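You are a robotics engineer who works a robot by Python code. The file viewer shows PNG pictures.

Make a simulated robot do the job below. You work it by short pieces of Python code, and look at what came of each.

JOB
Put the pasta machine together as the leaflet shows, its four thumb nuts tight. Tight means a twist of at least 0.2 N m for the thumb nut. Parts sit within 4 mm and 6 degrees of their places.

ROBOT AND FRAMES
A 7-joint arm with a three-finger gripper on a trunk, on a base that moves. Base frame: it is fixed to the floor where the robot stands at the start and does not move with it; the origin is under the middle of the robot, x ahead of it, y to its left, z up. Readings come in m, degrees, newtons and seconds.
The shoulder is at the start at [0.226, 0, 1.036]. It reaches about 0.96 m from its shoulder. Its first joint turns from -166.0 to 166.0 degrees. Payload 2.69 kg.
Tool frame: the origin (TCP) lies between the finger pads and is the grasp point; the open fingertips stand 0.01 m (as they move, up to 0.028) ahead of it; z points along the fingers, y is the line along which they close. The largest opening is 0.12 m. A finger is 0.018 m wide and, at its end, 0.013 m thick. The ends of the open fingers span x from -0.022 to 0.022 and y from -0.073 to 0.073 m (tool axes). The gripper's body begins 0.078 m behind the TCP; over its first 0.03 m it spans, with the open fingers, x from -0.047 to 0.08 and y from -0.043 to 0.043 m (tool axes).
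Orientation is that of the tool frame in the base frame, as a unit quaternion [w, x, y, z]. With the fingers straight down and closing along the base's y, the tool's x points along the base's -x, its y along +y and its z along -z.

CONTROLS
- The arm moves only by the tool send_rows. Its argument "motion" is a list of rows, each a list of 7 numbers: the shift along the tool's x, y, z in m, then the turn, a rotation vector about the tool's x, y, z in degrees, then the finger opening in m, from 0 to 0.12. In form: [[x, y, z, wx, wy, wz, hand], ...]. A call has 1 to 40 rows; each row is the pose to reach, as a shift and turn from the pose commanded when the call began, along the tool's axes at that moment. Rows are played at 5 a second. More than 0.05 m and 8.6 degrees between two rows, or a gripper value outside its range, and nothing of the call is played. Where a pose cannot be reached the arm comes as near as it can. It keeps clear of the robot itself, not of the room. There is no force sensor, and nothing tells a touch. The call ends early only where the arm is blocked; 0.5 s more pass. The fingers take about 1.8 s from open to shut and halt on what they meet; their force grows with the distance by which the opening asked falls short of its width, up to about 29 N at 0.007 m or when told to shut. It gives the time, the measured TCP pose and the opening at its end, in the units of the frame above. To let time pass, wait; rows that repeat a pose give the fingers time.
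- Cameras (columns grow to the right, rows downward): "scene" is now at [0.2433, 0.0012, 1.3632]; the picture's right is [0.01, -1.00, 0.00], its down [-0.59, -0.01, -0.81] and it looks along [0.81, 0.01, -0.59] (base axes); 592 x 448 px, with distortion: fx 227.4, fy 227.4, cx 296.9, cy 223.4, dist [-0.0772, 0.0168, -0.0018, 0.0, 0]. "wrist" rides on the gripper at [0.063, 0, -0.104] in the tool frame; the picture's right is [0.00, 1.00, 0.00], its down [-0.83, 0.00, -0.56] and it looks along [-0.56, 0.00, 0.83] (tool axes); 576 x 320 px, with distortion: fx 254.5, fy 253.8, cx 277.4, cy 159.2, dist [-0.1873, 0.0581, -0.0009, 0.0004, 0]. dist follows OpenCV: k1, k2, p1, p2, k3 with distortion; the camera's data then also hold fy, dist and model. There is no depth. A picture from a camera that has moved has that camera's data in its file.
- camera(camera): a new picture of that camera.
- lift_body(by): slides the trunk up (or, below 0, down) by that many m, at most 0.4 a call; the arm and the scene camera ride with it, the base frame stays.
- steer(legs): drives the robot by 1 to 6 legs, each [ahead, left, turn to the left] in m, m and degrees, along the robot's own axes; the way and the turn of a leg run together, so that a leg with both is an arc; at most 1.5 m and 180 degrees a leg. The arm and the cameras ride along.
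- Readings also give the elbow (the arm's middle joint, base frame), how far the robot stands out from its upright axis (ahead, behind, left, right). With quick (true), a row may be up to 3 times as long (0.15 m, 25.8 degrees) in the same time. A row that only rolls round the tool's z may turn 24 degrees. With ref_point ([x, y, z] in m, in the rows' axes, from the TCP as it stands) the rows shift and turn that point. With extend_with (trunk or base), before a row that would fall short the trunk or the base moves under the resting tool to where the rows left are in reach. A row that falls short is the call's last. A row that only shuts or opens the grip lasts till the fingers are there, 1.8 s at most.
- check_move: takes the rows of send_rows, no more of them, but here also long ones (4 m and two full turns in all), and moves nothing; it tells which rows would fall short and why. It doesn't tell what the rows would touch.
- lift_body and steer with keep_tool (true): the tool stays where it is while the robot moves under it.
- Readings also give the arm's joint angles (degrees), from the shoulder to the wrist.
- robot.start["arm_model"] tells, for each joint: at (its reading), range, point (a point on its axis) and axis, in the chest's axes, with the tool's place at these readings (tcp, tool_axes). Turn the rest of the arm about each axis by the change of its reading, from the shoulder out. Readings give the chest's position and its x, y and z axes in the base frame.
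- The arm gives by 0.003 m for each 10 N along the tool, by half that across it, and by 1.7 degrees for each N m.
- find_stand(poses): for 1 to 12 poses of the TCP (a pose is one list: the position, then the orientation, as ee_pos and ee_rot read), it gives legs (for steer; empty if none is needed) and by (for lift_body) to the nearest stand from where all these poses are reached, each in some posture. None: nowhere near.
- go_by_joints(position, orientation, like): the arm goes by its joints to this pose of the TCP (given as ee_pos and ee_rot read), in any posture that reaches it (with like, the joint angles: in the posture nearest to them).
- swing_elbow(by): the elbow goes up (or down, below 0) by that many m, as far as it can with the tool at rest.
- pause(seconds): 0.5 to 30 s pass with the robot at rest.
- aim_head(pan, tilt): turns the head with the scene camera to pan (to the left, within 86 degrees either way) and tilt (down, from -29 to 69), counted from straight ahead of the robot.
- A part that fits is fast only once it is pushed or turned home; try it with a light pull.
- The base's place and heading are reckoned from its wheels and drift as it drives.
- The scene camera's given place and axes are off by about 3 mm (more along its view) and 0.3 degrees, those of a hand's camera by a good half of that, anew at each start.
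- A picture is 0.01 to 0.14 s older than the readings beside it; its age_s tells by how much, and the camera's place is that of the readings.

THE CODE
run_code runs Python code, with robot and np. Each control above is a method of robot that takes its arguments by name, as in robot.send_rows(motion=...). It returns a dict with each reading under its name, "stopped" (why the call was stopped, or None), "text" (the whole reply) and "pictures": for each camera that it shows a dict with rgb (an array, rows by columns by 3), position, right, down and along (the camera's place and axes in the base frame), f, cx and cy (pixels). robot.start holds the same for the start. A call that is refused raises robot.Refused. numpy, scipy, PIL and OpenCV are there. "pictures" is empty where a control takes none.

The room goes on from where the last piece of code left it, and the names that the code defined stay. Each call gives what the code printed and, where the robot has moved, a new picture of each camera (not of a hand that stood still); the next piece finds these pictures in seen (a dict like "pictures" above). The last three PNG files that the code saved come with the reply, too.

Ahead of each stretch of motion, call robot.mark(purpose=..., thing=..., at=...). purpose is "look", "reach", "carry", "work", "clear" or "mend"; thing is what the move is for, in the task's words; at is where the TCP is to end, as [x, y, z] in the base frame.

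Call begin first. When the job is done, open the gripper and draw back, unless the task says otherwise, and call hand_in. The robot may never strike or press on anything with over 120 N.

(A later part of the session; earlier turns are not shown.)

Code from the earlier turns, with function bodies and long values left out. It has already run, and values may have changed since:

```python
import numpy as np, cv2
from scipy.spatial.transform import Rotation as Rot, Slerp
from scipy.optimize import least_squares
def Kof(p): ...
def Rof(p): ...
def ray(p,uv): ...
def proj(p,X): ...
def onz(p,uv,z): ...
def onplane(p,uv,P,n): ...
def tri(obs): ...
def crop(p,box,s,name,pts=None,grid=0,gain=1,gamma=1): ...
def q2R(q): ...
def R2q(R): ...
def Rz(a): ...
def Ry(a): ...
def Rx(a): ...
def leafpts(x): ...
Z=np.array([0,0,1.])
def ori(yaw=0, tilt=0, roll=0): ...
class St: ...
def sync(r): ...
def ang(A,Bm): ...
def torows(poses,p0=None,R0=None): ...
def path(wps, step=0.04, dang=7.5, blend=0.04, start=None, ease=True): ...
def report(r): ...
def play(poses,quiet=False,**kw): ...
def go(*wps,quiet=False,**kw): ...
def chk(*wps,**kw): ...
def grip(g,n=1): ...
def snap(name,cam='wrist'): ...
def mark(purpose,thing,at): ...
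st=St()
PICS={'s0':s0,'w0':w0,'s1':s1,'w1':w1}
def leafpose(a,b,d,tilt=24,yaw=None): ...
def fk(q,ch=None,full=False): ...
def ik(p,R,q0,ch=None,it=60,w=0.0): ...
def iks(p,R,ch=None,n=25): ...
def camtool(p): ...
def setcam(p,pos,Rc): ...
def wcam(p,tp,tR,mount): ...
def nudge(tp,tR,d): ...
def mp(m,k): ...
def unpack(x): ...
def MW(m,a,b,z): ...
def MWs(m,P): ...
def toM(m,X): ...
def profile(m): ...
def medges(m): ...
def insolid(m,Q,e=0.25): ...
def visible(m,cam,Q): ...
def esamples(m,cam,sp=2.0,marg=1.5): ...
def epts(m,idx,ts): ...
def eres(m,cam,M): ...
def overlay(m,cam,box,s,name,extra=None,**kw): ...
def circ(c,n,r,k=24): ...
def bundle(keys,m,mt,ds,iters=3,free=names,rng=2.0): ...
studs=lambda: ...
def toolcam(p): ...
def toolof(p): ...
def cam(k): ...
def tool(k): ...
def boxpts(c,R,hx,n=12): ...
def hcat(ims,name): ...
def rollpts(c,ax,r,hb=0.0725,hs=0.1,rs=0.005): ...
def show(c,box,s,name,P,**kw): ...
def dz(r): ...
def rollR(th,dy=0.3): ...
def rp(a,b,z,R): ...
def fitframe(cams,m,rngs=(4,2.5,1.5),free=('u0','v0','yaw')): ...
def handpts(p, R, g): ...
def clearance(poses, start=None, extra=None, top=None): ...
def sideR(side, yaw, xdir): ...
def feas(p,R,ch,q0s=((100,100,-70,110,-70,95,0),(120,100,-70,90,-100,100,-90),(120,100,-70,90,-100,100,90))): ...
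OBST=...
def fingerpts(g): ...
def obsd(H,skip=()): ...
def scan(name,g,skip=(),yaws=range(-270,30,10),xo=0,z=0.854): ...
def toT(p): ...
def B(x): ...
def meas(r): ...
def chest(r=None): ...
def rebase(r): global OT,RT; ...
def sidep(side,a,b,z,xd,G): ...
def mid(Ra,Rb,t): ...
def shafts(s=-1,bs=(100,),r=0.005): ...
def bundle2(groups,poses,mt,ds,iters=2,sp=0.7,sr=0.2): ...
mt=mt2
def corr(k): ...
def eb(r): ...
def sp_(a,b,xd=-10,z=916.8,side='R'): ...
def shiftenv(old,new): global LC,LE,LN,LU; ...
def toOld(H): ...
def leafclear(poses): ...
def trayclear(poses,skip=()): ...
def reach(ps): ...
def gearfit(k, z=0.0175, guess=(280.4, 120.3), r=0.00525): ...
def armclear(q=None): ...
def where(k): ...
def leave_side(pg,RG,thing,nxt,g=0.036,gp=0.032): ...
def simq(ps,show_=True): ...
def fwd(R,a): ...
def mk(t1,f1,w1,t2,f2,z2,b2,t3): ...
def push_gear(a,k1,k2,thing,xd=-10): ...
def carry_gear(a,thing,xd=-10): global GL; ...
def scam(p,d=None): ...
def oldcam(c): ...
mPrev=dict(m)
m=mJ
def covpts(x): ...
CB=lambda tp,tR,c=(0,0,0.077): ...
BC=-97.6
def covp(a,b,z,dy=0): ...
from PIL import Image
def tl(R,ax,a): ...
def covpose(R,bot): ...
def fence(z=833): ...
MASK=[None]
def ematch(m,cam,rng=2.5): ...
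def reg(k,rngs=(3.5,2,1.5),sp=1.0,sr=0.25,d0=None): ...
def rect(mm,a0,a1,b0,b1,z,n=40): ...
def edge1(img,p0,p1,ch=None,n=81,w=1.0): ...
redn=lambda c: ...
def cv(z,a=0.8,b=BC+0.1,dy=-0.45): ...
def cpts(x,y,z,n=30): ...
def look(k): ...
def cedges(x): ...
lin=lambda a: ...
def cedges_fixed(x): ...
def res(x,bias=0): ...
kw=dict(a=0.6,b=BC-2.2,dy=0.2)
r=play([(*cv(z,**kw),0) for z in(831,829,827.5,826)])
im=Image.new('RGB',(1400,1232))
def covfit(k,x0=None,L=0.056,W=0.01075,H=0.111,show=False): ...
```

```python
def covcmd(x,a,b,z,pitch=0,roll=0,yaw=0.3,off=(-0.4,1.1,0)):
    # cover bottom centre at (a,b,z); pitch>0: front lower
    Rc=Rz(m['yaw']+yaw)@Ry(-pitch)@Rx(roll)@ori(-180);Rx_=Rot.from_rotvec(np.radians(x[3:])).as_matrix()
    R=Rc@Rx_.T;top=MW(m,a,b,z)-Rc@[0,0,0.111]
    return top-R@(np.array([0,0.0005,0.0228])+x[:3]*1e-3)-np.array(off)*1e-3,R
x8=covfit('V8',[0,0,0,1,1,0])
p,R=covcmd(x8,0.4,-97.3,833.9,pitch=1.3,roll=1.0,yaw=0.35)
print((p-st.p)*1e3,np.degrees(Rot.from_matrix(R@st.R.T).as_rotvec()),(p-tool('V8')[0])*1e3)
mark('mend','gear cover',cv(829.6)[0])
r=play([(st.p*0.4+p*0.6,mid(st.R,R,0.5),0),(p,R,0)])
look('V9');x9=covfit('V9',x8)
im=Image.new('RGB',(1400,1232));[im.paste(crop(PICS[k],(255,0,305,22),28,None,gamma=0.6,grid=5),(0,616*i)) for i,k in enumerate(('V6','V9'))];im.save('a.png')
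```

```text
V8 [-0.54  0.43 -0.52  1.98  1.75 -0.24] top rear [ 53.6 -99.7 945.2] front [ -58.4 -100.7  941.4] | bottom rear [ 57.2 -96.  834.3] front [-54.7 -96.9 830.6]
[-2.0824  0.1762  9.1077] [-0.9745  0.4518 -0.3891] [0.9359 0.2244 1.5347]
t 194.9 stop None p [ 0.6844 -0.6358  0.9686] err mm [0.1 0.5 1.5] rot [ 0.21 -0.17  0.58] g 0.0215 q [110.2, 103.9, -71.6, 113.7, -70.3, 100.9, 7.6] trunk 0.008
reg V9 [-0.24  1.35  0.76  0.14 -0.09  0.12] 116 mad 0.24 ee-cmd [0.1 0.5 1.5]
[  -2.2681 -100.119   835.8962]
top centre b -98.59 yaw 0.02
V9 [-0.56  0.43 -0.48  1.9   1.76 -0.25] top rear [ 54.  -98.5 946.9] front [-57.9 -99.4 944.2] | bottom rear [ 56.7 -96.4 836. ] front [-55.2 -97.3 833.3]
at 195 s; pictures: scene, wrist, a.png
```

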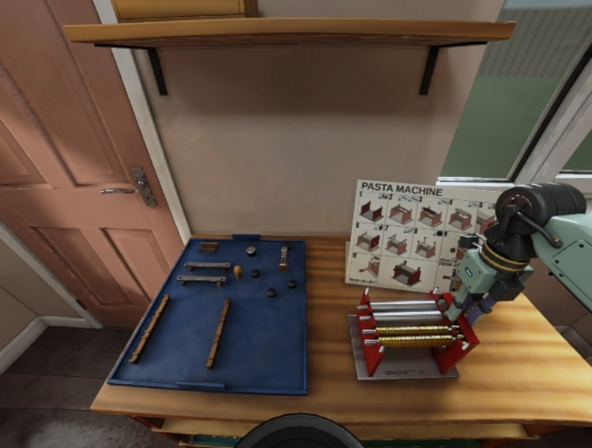

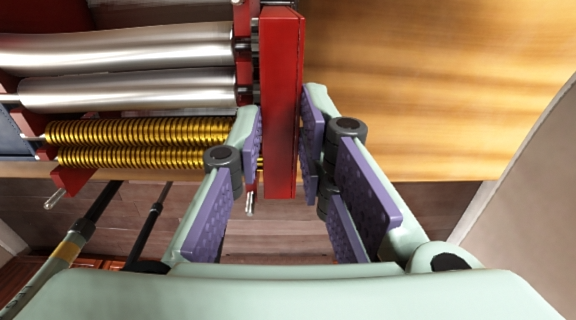

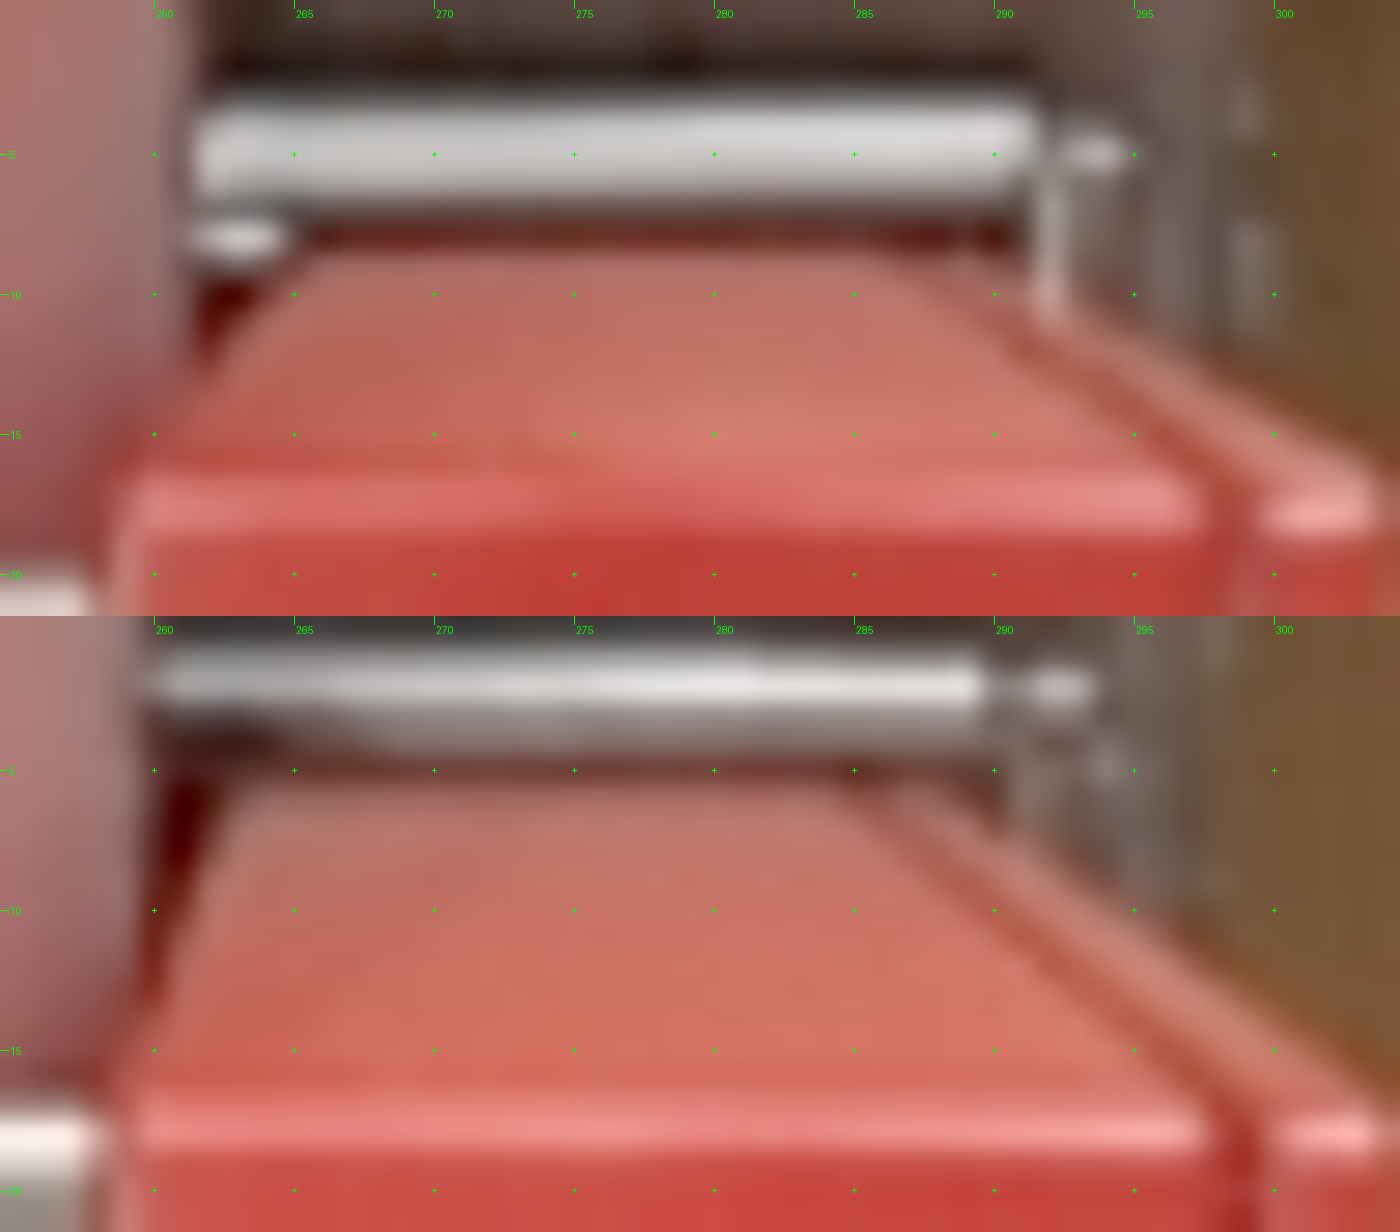

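```python
p,R=covcmd(x8,0.1,-97.9,833.3,pitch=1.3,roll=1.0,yaw=-0.12)
r=play([(p,R,0)])
look('V10');x9=covfit('V10',x8)
im=Image.new('RGB',(1400,1232));[im.paste(crop(PICS[k],(255,0,305,22),28,None,gamma=0.6,grid=5),(0,616*i)) for i,k in enumerate(('V9','V10'))];im.save('a.png')
```

```text
t 195.6 stop None p [ 0.6851 -0.6375  0.9677] err mm [ 1.  -0.6  1.2] rot [ 0.32 -0.2   0.47] g 0.0215 q [110.3, 103.9, -71.7, 113.6, -70.3, 100.9, 7.9] trunk 0.008
reg V10 [-0.17  0.82  0.98  0.25 -0.09  0.1 ] 112 mad 0.21 ee-cmd [ 1.  -0.6  1.2]
[  -2.5149 -100.9652  835.5127]
top centre b -99.68 yaw -0.49
V10 [-0.5   0.38 -0.55  2.    1.77 -0.17] top rear [  53.9 -100.1  946.6] front [-58.1 -99.9 943.9] | bottom rear [ 56.6 -97.6 835.7] front [-55.4 -97.4 832.9]
at 196 s; pictures: scene, wrist, a.png
```

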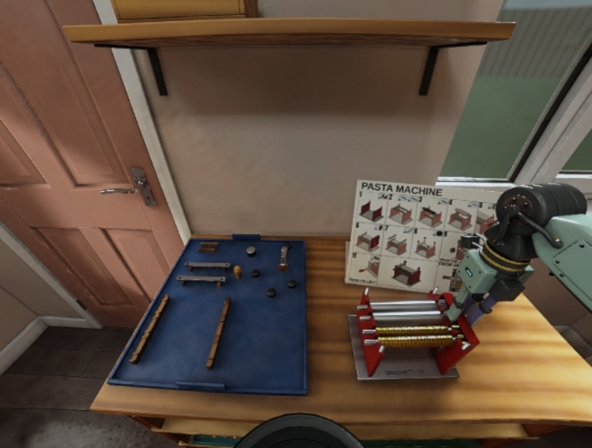

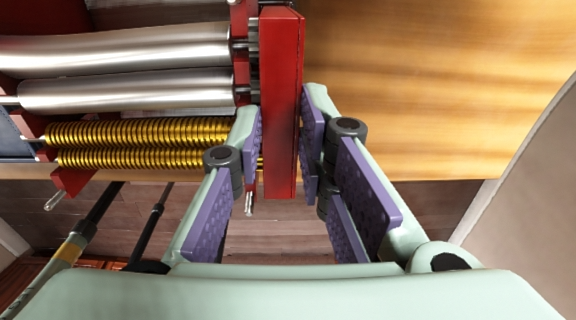

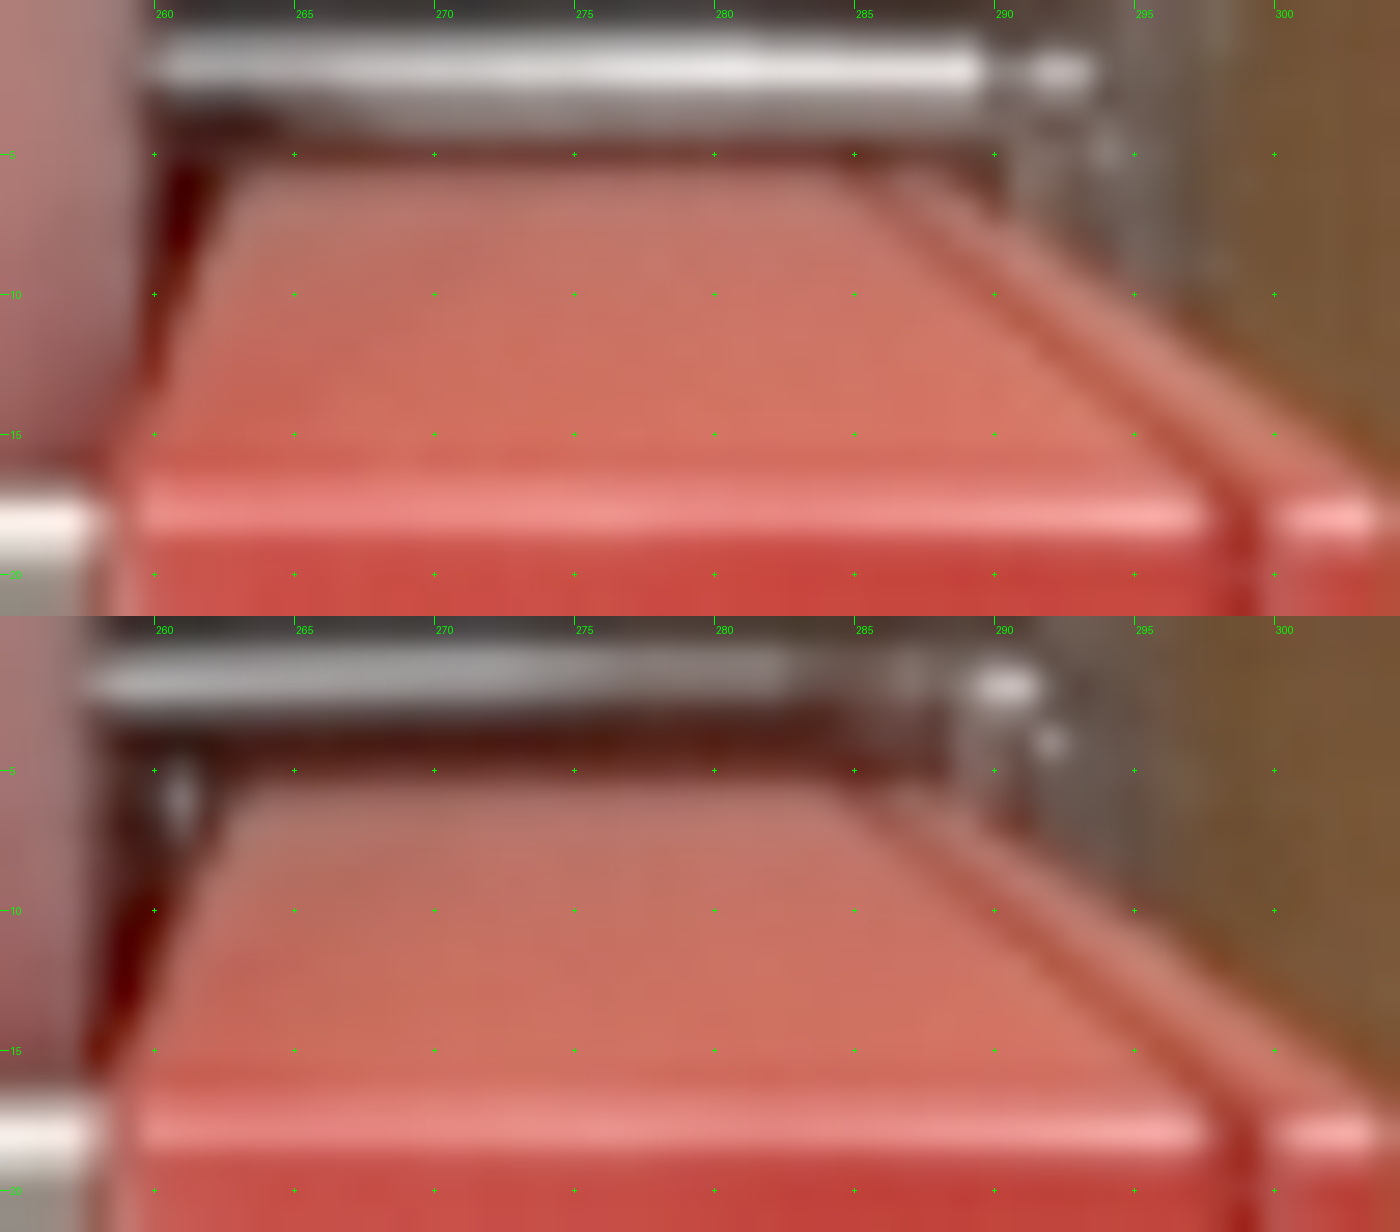

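```python
r=play([(*covcmd(x8,0.1,b,z,pitch=pt,roll=1.0,yaw=y),0) for b,z,y,pt in((-97.65,833.1,0.08,1.3),(-97.6,832.0,0.1,1.2),(-97.55,830.7,0.12,1.0),(-97.55,829.5,0.12,0.8))])
look('V11');x9=covfit('V11',x8)
im=Image.new('RGB',(1400,1232));[im.paste(crop(PICS[k],(255,0,305,22),28,None,gamma=0.6,grid=5),(0,616*i)) for i,k in enumerate(('V10','V11'))];im.save('a.png')
```

```text
t 196.7 stop None p [ 0.6864 -0.6373  0.9651] err mm [ 1.2 -0.7  2.4] rot [ 0.33 -0.12  0.22] g 0.0215 q [109.8, 103.9, -72.3, 113.5, -70.6, 100.9, 8.0] trunk 0.008
reg V11 [-0.14  0.44  1.51  0.08 -0.08 -0.07] 115 mad 0.20 ee-cmd [ 1.2 -0.7  2.4]
[  -2.4708 -101.3911  832.2734]
top centre b -99.77 yaw -0.39
V11 [-0.54  0.35 -0.38  2.02  1.78 -0.07] top rear [  54.8 -100.2  942.7] front [-57.1 -99.9 940.9] | bottom rear [ 56.6 -98.  831.8] front [-55.4 -97.7 830. ]
at 197 s; pictures: scene, wrist, a.png
```

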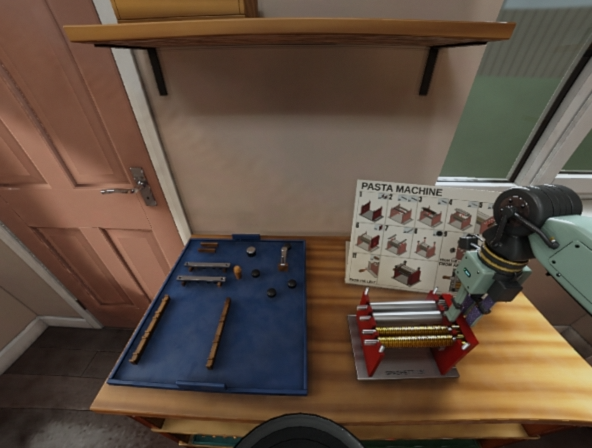

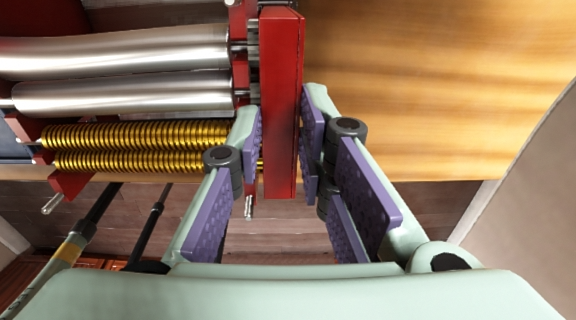

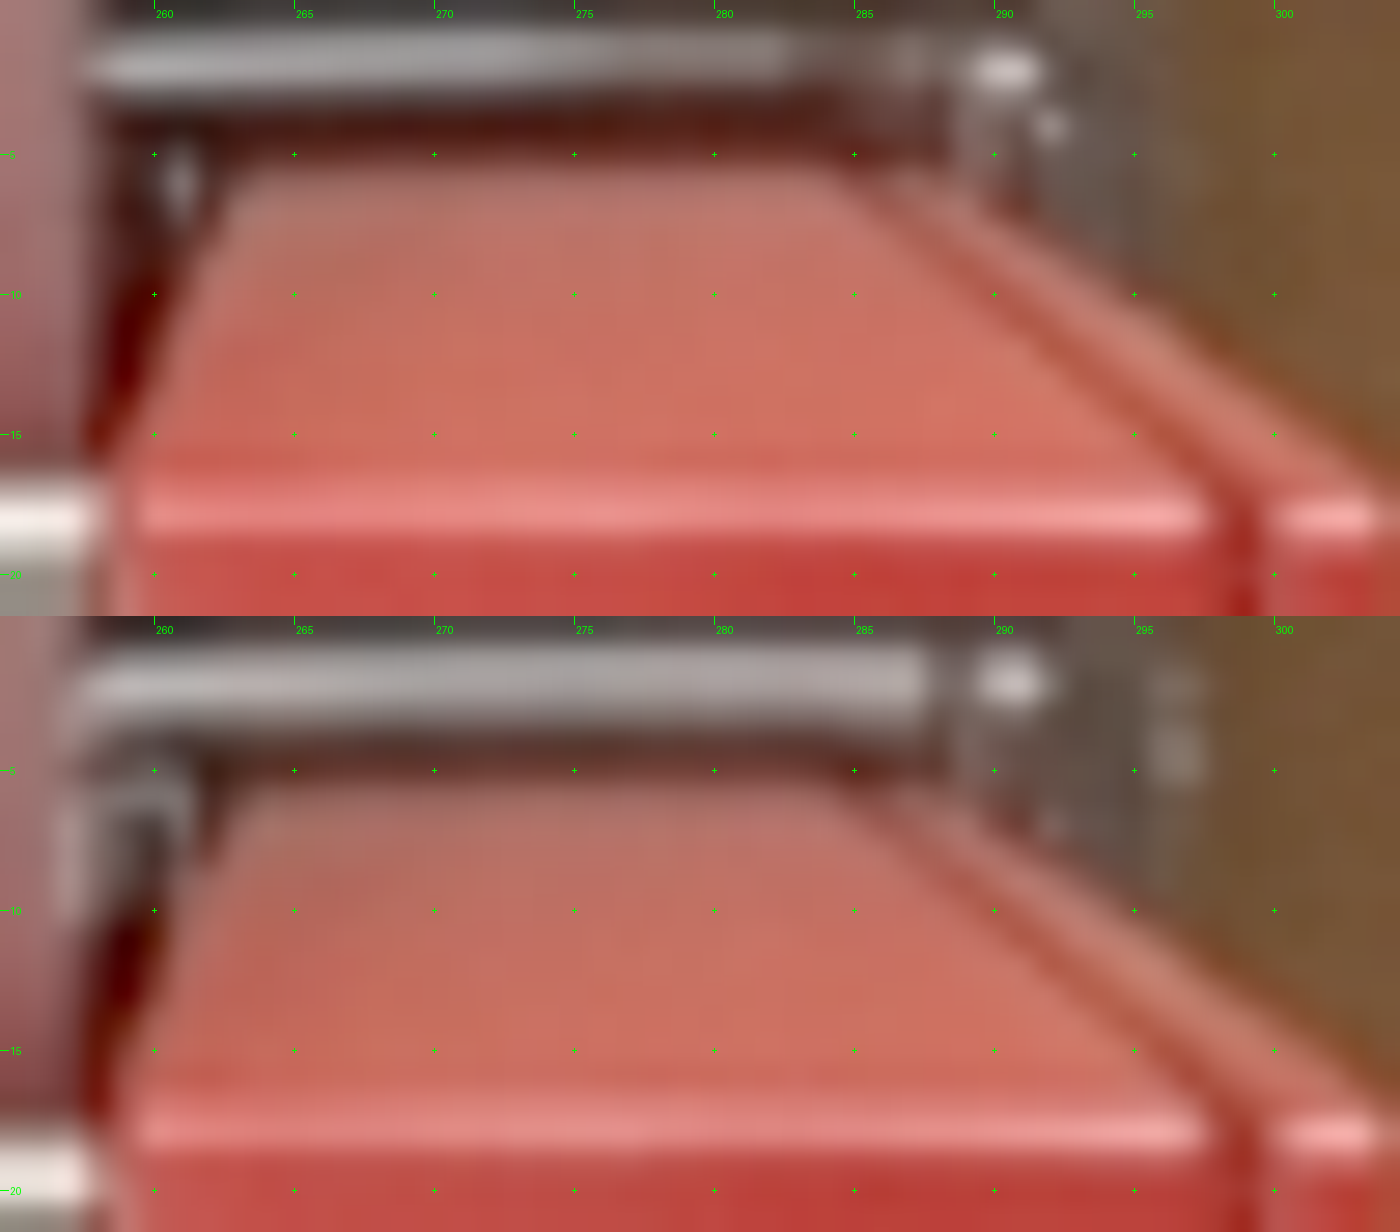

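```python
mark('carry','gear cover',cv(829.6)[0])
r=play([(*covcmd(x8,0.2,-97.3,z,pitch=pt,roll=ro,yaw=0.15),0) for z,pt,ro in((828.0,0.3,0.6),(826.3,0.0,0.3))])
look('V12');x9=covfit('V12',x8)
for k in('K1','K2'): crop(PICS[k],(90,0,250,190),6,k+'.png',gamma=0.6,grid=20)
```

```text
t 197.3 stop None p [ 0.6878 -0.6363  0.9653] err mm [ 0.6 -1.6  5.8] rot [ 0.2  -0.39  0.22] g 0.0215 q [109.4, 104.3, -72.7, 113.9, -71.0, 101.0, 8.5] trunk 0.008
reg V12 [-1.3   0.03  4.62 -0.07 -0.13 -0.06] 127 mad 0.29 ee-cmd [ 0.6 -1.6  5.8]
[  -3.3932 -101.8834  832.2627]
top centre b -98.67 yaw -0.29
V12 [-0.51  0.4  -0.42  2.06  1.75 -0.19] top rear [ 55.4 -98.9 941.9] front [-56.6 -99.  941.7] | bottom rear [ 55.6 -98.3 830.9] front [-56.3 -98.4 830.7]
at 197 s; pictures: scene, wrist, K1.png, K2.png
```

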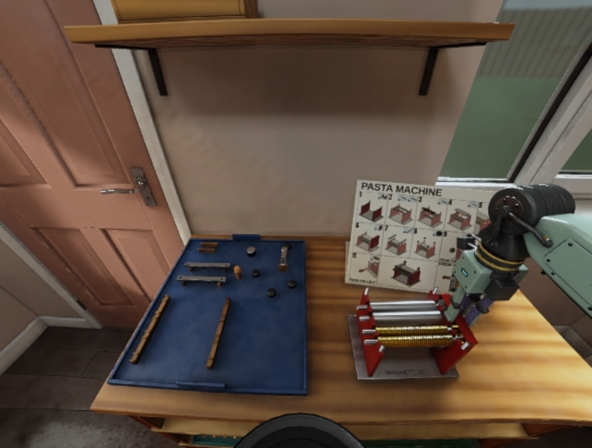

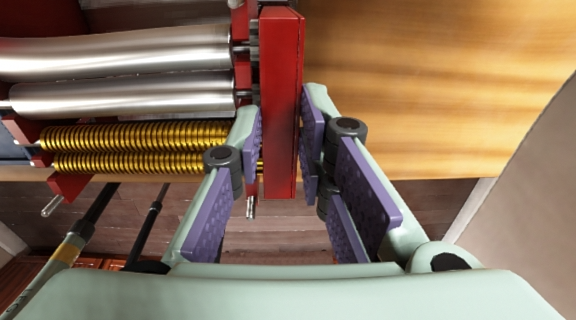

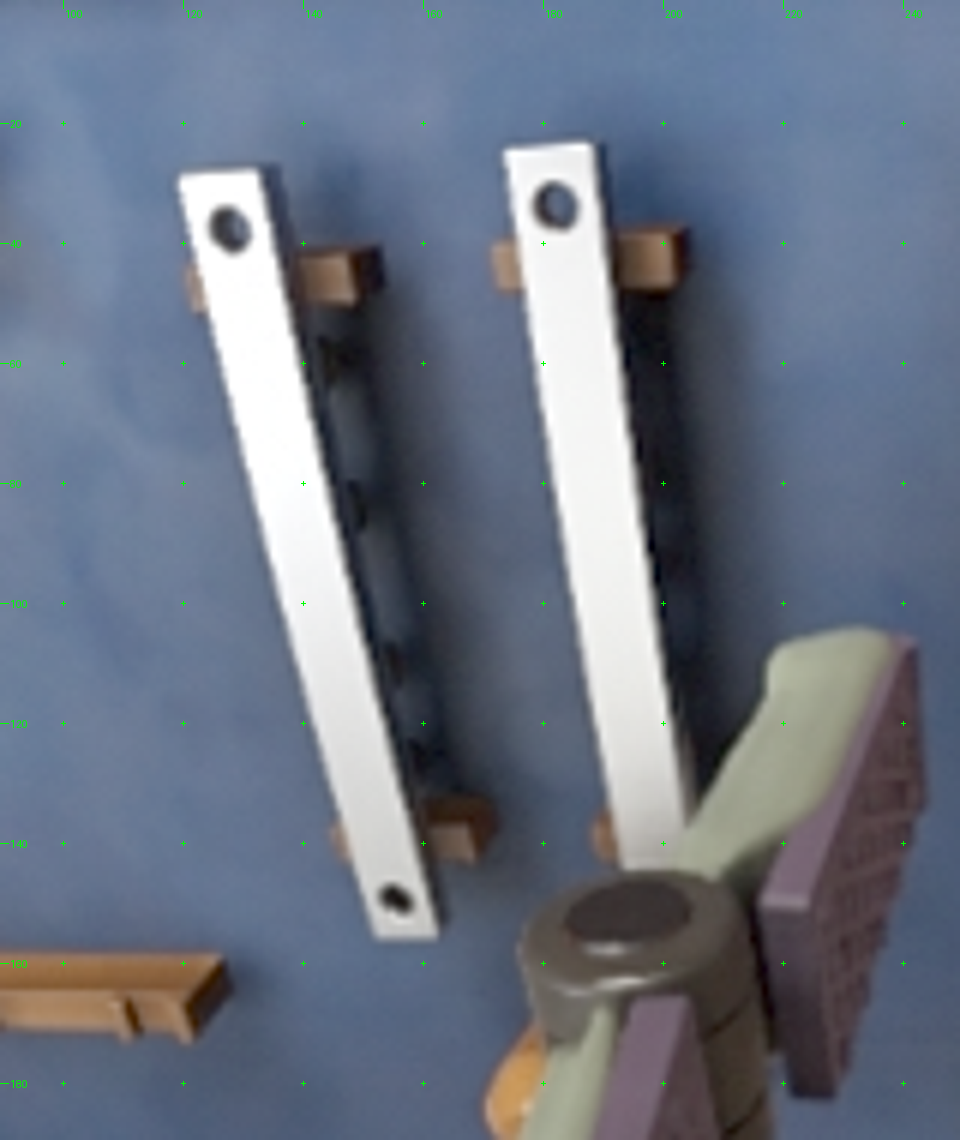

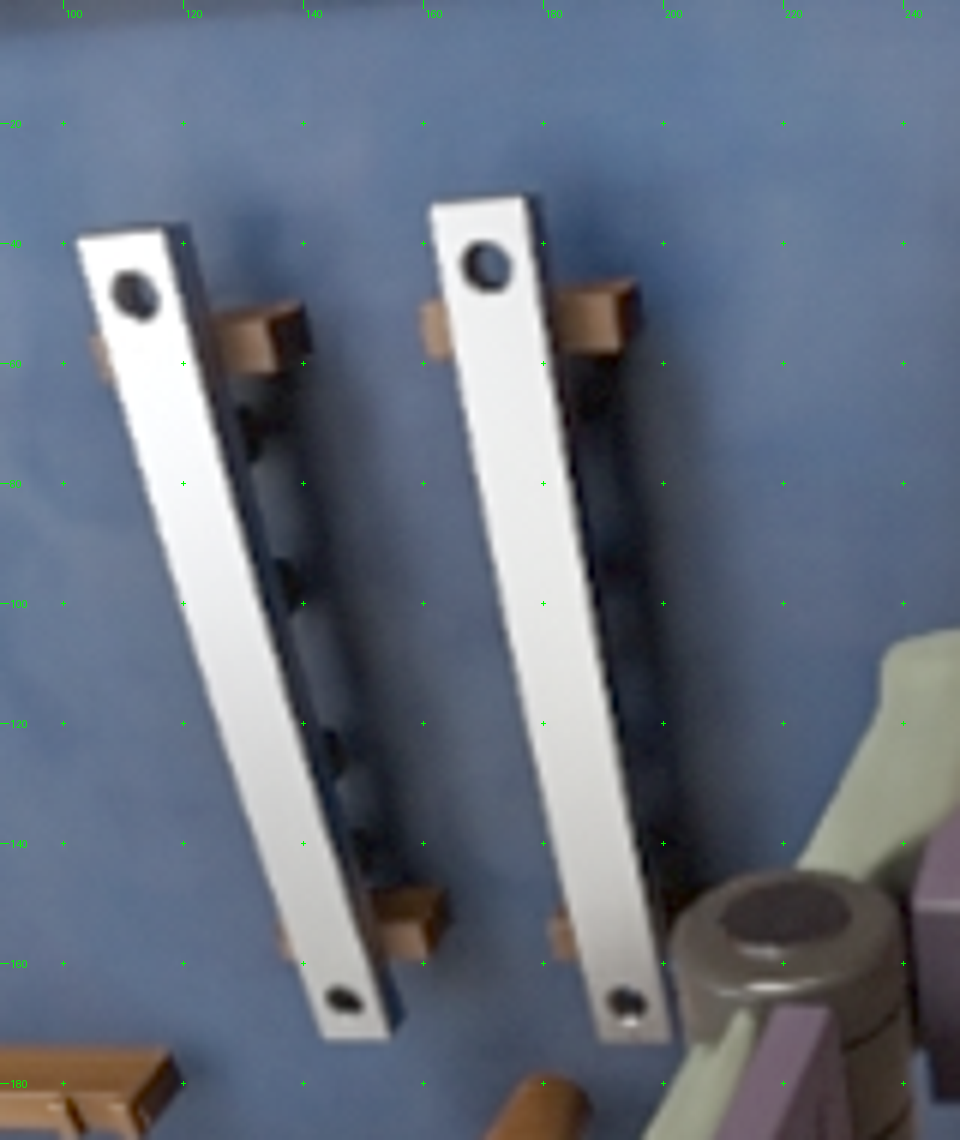

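```python
def onb(c,uv,b,mm): return toM(mm,onplane(c,uv,MW(mm,0,b,0),Rz(mm['yaw'])@[0,1,0]))
c=cam('H2')
print('outer wall',[onb(c,uv,-112,mPrev).round(1) for uv in[(446.8,70),(457.8,70)]],'inner wall',[onb(c,uv,-85.6,mPrev).round(1) for uv in[(420,70),(429.3,70)]])
c=cam('H8')
print('outer wall',[onb(c,uv,-112,mPrev).round(1) for uv in[(413,120),(420.3,120)]],'inner wall',[onb(c,uv,-85.6,mPrev).round(1) for uv in[(396.5,120),(403,120)]])
hcat([crop(PICS['L1'],(205,30,300,130),7,None,gamma=0.7).rotate(180),crop(PICS['L1'],(115,30,210,130),7,None,gamma=0.7).rotate(180)],'a.png')
# bars
def blob(p,uv,r=6,dark=True):
    I=p['rgb'].astype(float).mean(2);x0,y0=int(round(uv[0])),int(round(uv[1]));S=I[y0-r:y0+r+1,x0-r:x0+r+1];yy,xx=np.mgrid[y0-r:y0+r+1,x0-r:x0+r+1]
    w=(S<0.62*np.percentile(S,80))&(np.hypot(xx-uv[0],yy-uv[1])<=r)
    from scipy.ndimage import binary_fill_holes
    w=binary_fill_holes(w);return np.array([xx[w].mean(),yy[w].mean()])
H={'K1':[(127.7,37.5),(155.3,149.2),(182,33.5),None],'K2':[(112,48.7),(146.8,166),(170.5,43.8),(193.7,166.3)]}
for j in range(4):
    if H['K1'][j]: print(j,tri([(cam(k),H[k][j]) for k in H]))
for z in(0.843,0.846,0.849):
    P=[onz(cam('K2'),uv,z) for uv in H['K2']];print(z,np.round(P,4).tolist(),np.linalg.norm(P[0]-P[1]),np.linalg.norm(P[2]-P[3]))
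P=[onz(cam('K2'),uv,0.846) for uv in H['K2']];ax=(P[0]-P[1])/np.linalg.norm(P[0]-P[1]);nr=np.cross(ax,Z)
print('lugs',[round(((onplane(cam('K2'),uv,P[0]+nr*0.004,nr)-(P[0]+P[1])/2)@ax)*1e3,1) for uv in[(131,71.5),(137.5,97),(145,125),(150,141)]])
print('width',np.linalg.norm(onz(cam('K2'),(102.3,39.3),.846)-onz(cam('K2'),(116.8,37.7),.846)),'side',onplane(cam('K2'),(116.8,37.7),P[0]+nr*0.007,nr),onplane(cam('K2'),(120.8,37),P[0]+nr*0.007,nr))
```

```text
outer wall [array([  56.6, -112. ,  833.2]), array([  56. , -112. ,  827.3])] inner wall [array([ 49.5, -85.6, 833. ]), array([ 49. , -85.6, 827.1])]
outer wall [array([ -39.6, -112. ,  832.3]), array([ -40.3, -112. ,  827.1])] inner wall [array([-52.3, -85.6, 832. ]), array([-53. , -85.6, 826.7])]
0 (array([0.8678, 0.0398, 0.8521]), array([0.0472, 0.0521]))
1 (array([ 0.8626, -0.0851,  0.8471]), array([0.1484, 0.1584]))
2 (array([0.9214, 0.0393, 0.8532]), array([0.0494, 0.0545]))
0.843 [[0.8617, 0.0387, 0.843], [0.8597, -0.0879, 0.843], [0.9172, 0.038, 0.843], [0.9149, -0.0888, 0.843]] 0.12659455349810583 0.1268323951043687
0.846 [[0.8637, 0.0391, 0.846], [0.8617, -0.0858, 0.846], [0.9184, 0.0384, 0.846], [0.9161, -0.0867, 0.846]] 0.1248689207056807 0.12510352025086094
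0.849 [[0.8657, 0.0394, 0.849], [0.8637, -0.0837, 0.849], [0.9197, 0.0388, 0.849], [0.9174, -0.0845, 0.849]] 0.12314328791325557 0.12337464539735317
lugs [np.float64(37.9), np.float64(11.9), np.float64(-19.3), np.float64(-39.3)]
width 0.014046297093565557 side [0.8708 0.0476 0.8456] [0.8708 0.0473 0.8392]
at 197 s; pictures: a.png
```

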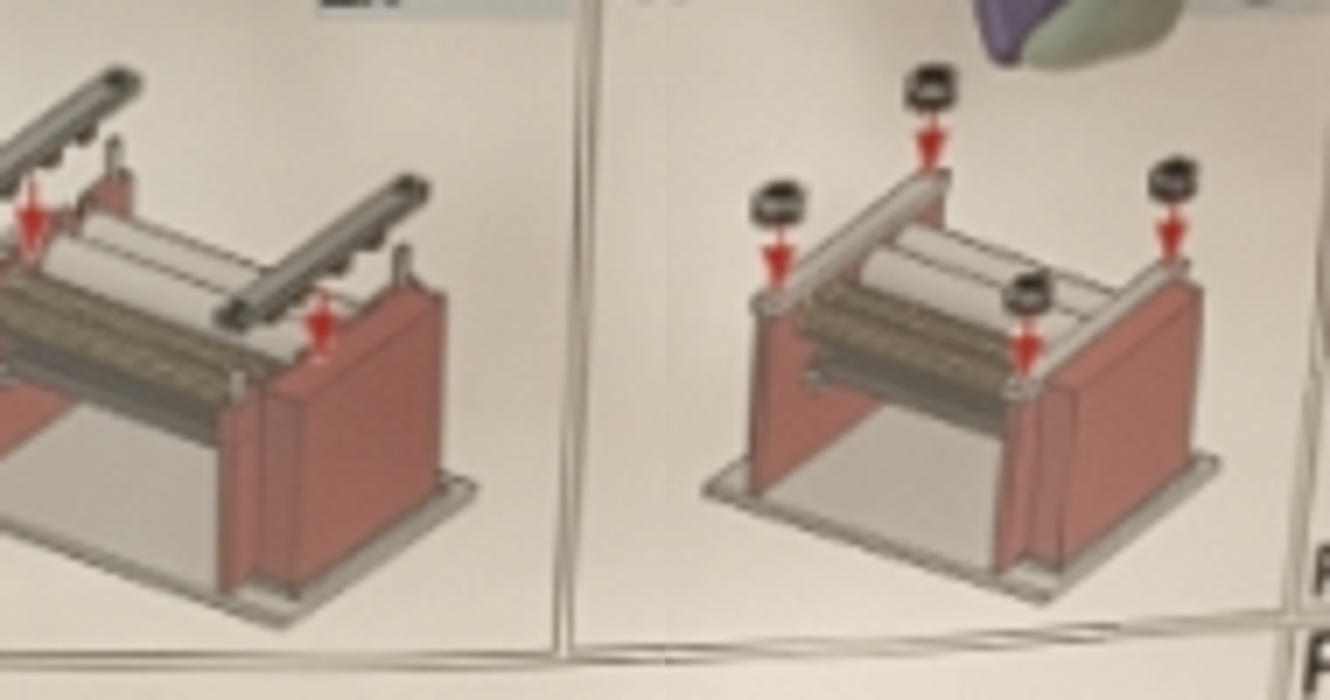

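```python
print(mt)
c=cam('V12');tp,tR=tool('V12')
crop(c,(215,70,345,140),10,'a.png',grid=10,gamma=0.8)
for uv,x in(((246,105.3),0.009),((315,83),0.022)):
    X=onplane(c,uv,tp+tR@[x,0,0],tR[:,0]);print(tR.T@(X-tp),toM(m,X))
snap('s22','scene');crop(PICS['s22'],(425,280,495,360),14,'b.png',gamma=0.7)
```

```text
[-0.451  -1.1278 -1.0837  0.0903 -0.1232  0.1321]
[ 0.009  -0.0185  0.0291] [  8.7456 -79.7785 934.2574]
[0.022  0.0193 0.0292] [  21.6539 -117.6131  934.8967]
at 197 s; pictures: a.png, b.png
```

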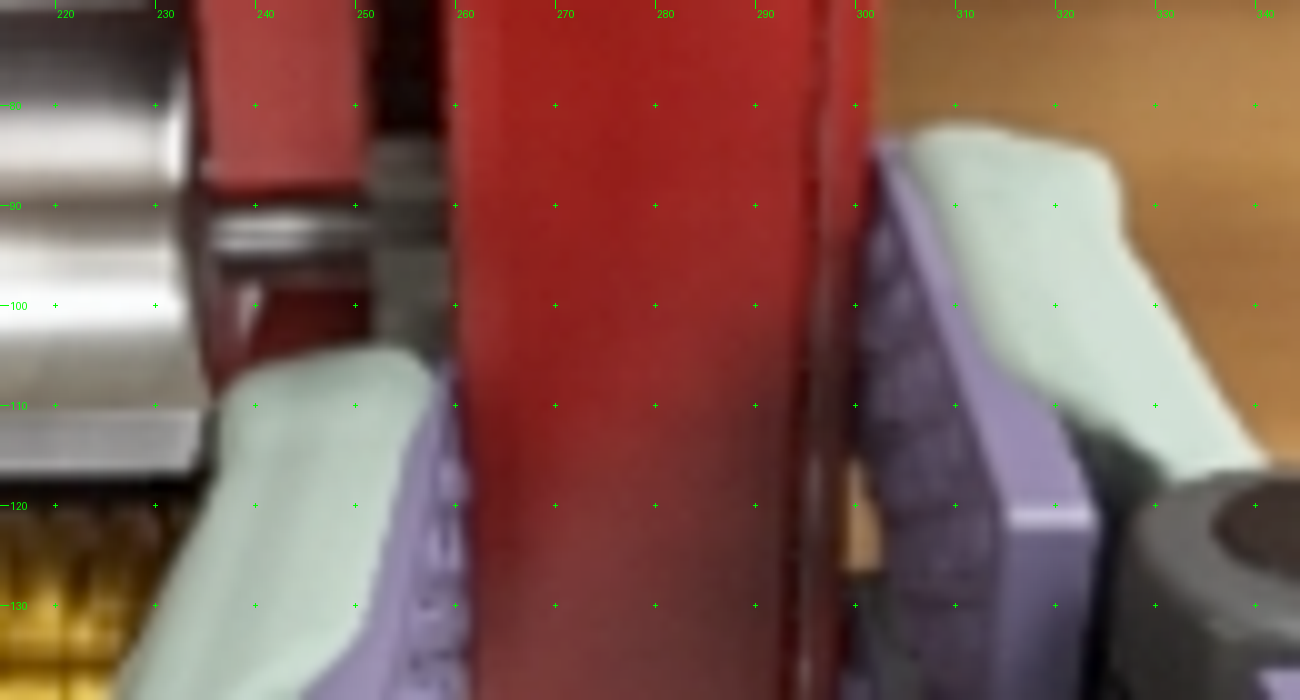

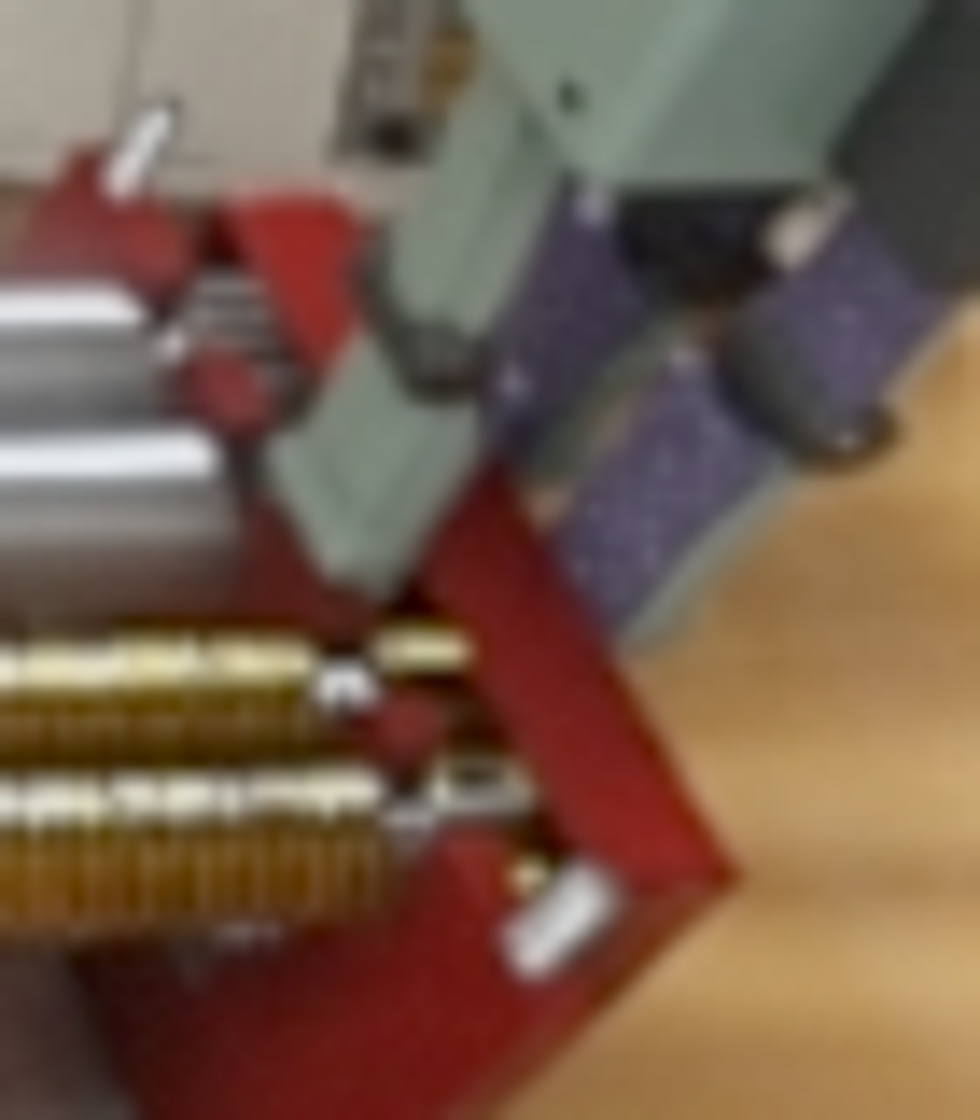

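```python
mark('clear','gear cover',st.p+[0,0,0.035])
p0=st.p.copy();R0=st.R.copy()
r=play([(p0+[0,0,0.0045],R0,0.02),(p0+[0,0,0.005],R0,0.036),(p0+[0,0,0.005],R0,0.036),(p0+[0,0,0.007],R0,0.036),(p0+[0,0,0.022],R0,0.036),(p0+[0,0,0.036],R0,0.036)])
snap('V13');e=(meas(st.r)[0]-st.p)*1e3;reg('V13',d0=np.r_[e*[1,0.5,1]+[-1,1,-1.4],0,0,0.1])
x13=covfit('V13',[0,0,34,1.7,1.7,0]);
snap('s23','scene');hcat([crop(PICS[k],(425,280,495,385),9,None,gamma=0.7) for k in('s22','s23')],'b.png')
crop(PICS['V13'],(200,0,360,200),5,'a.png',gamma=0.8)
```

```text
t 199.1 stop None p [ 0.6879 -0.6348  0.9989] err mm [ 0.7 -0.1  3.4] rot [0.19 0.08 0.33] g 0.0361 q [108.6, 106.9, -69.8, 110.9, -67.8, 103.7, 7.9] trunk 0.008
reg V13 [-1.12  1.53  2.06 -0.14 -0.04 -0.17] 173 mad 0.16 ee-cmd [ 0.7 -0.1  3.4]
V13 [ 0.08 -0.63 34.67  1.59  2.15 -0.3 ] top rear [ 55.1 -97.5 940.6] front [-56.9 -97.6 939.7] | bottom rear [ 55.9 -97.9 829.6] front [-56.1 -98.  828.7]
at 199 s; pictures: scene, wrist, b.png, a.png
```

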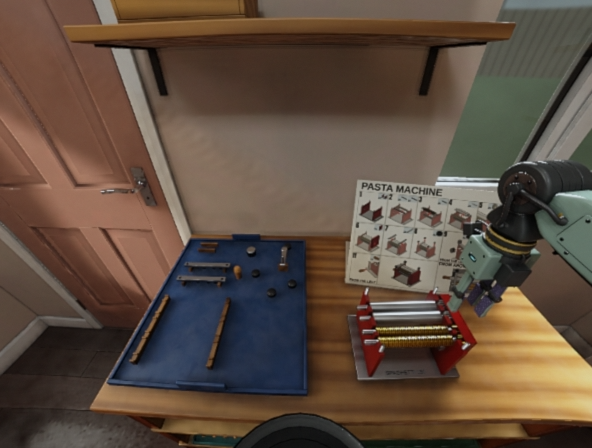

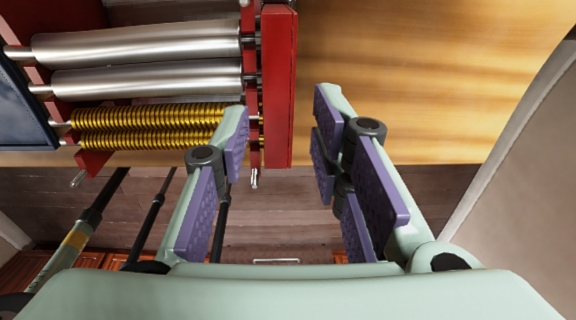

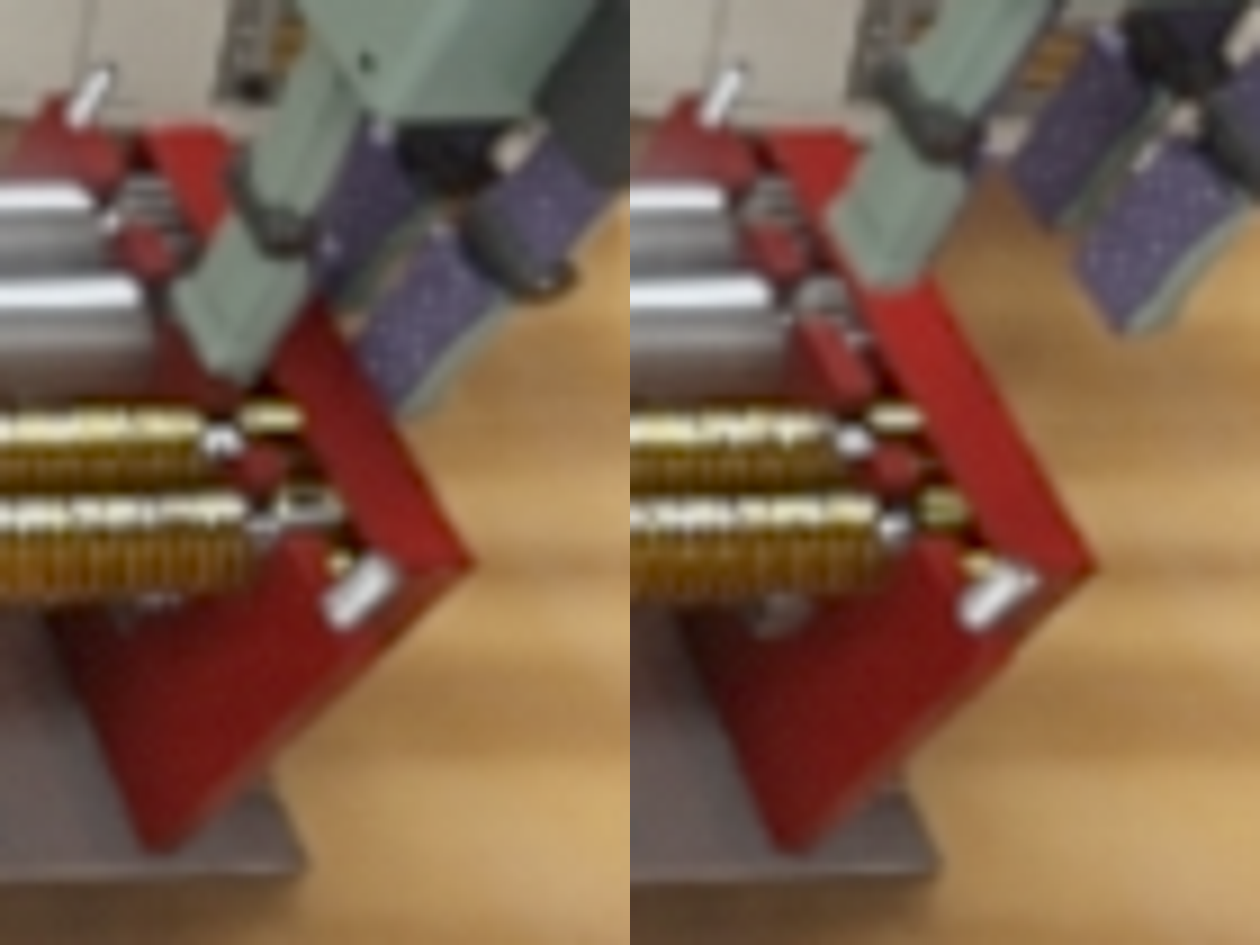

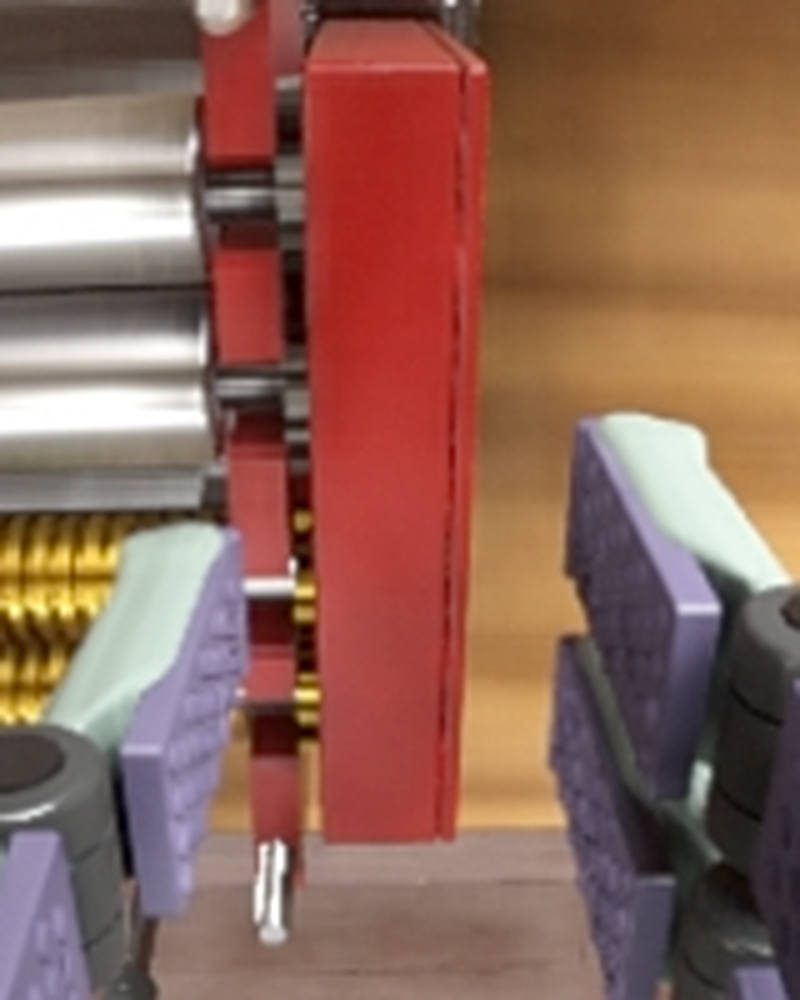

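```python
MASK[0]=lambda uv,c:((uv[:,0]>440)&(uv[:,1]<351)&(c['cam']=='scene'))
OBST.pop('cover')
B1=np.array([0.8605,-0.0244,0.8445]);Rb=ori(-90.9)
w=[(np.array([0.70,-0.60,1.01]),ori(-175),0.034),(np.array([0.75,-0.38,1.005]),ori(-145),0.034),(B1+[0,-0.02,0.10],ori(-95),0.034),(B1+[0,0,0.055],Rb,0.034,0.025)]
ps=path(w,blend=0.05)
if clearance(ps)>10 and leafclear(ps)>20 and trayclear(ps)>10 and reach(ps):
    mark('reach','steel bar',B1+[0,0,0.0245]);play(ps);snap('R0');crop(PICS['R0'],(150,0,440,260),4,'a.png',grid=20,gamma=0.7)
```

```text
clearance to plates/studs 27.0 mm at row 5
leaflet clearance 160 mm
tray clearance 26.4 mm bar1
19 every row is in reach
t 203.2 stop None p [ 0.8578 -0.0235  0.9029] err mm [-2.7  0.9  3.4] rot [-0.25 -0.03  0.1 ] g 0.0337 q [15.9, 104.7, -87.0, 95.8, -75.2, 91.6, -8.6] trunk 0.008
at 203 s; pictures: scene, wrist, a.png
```

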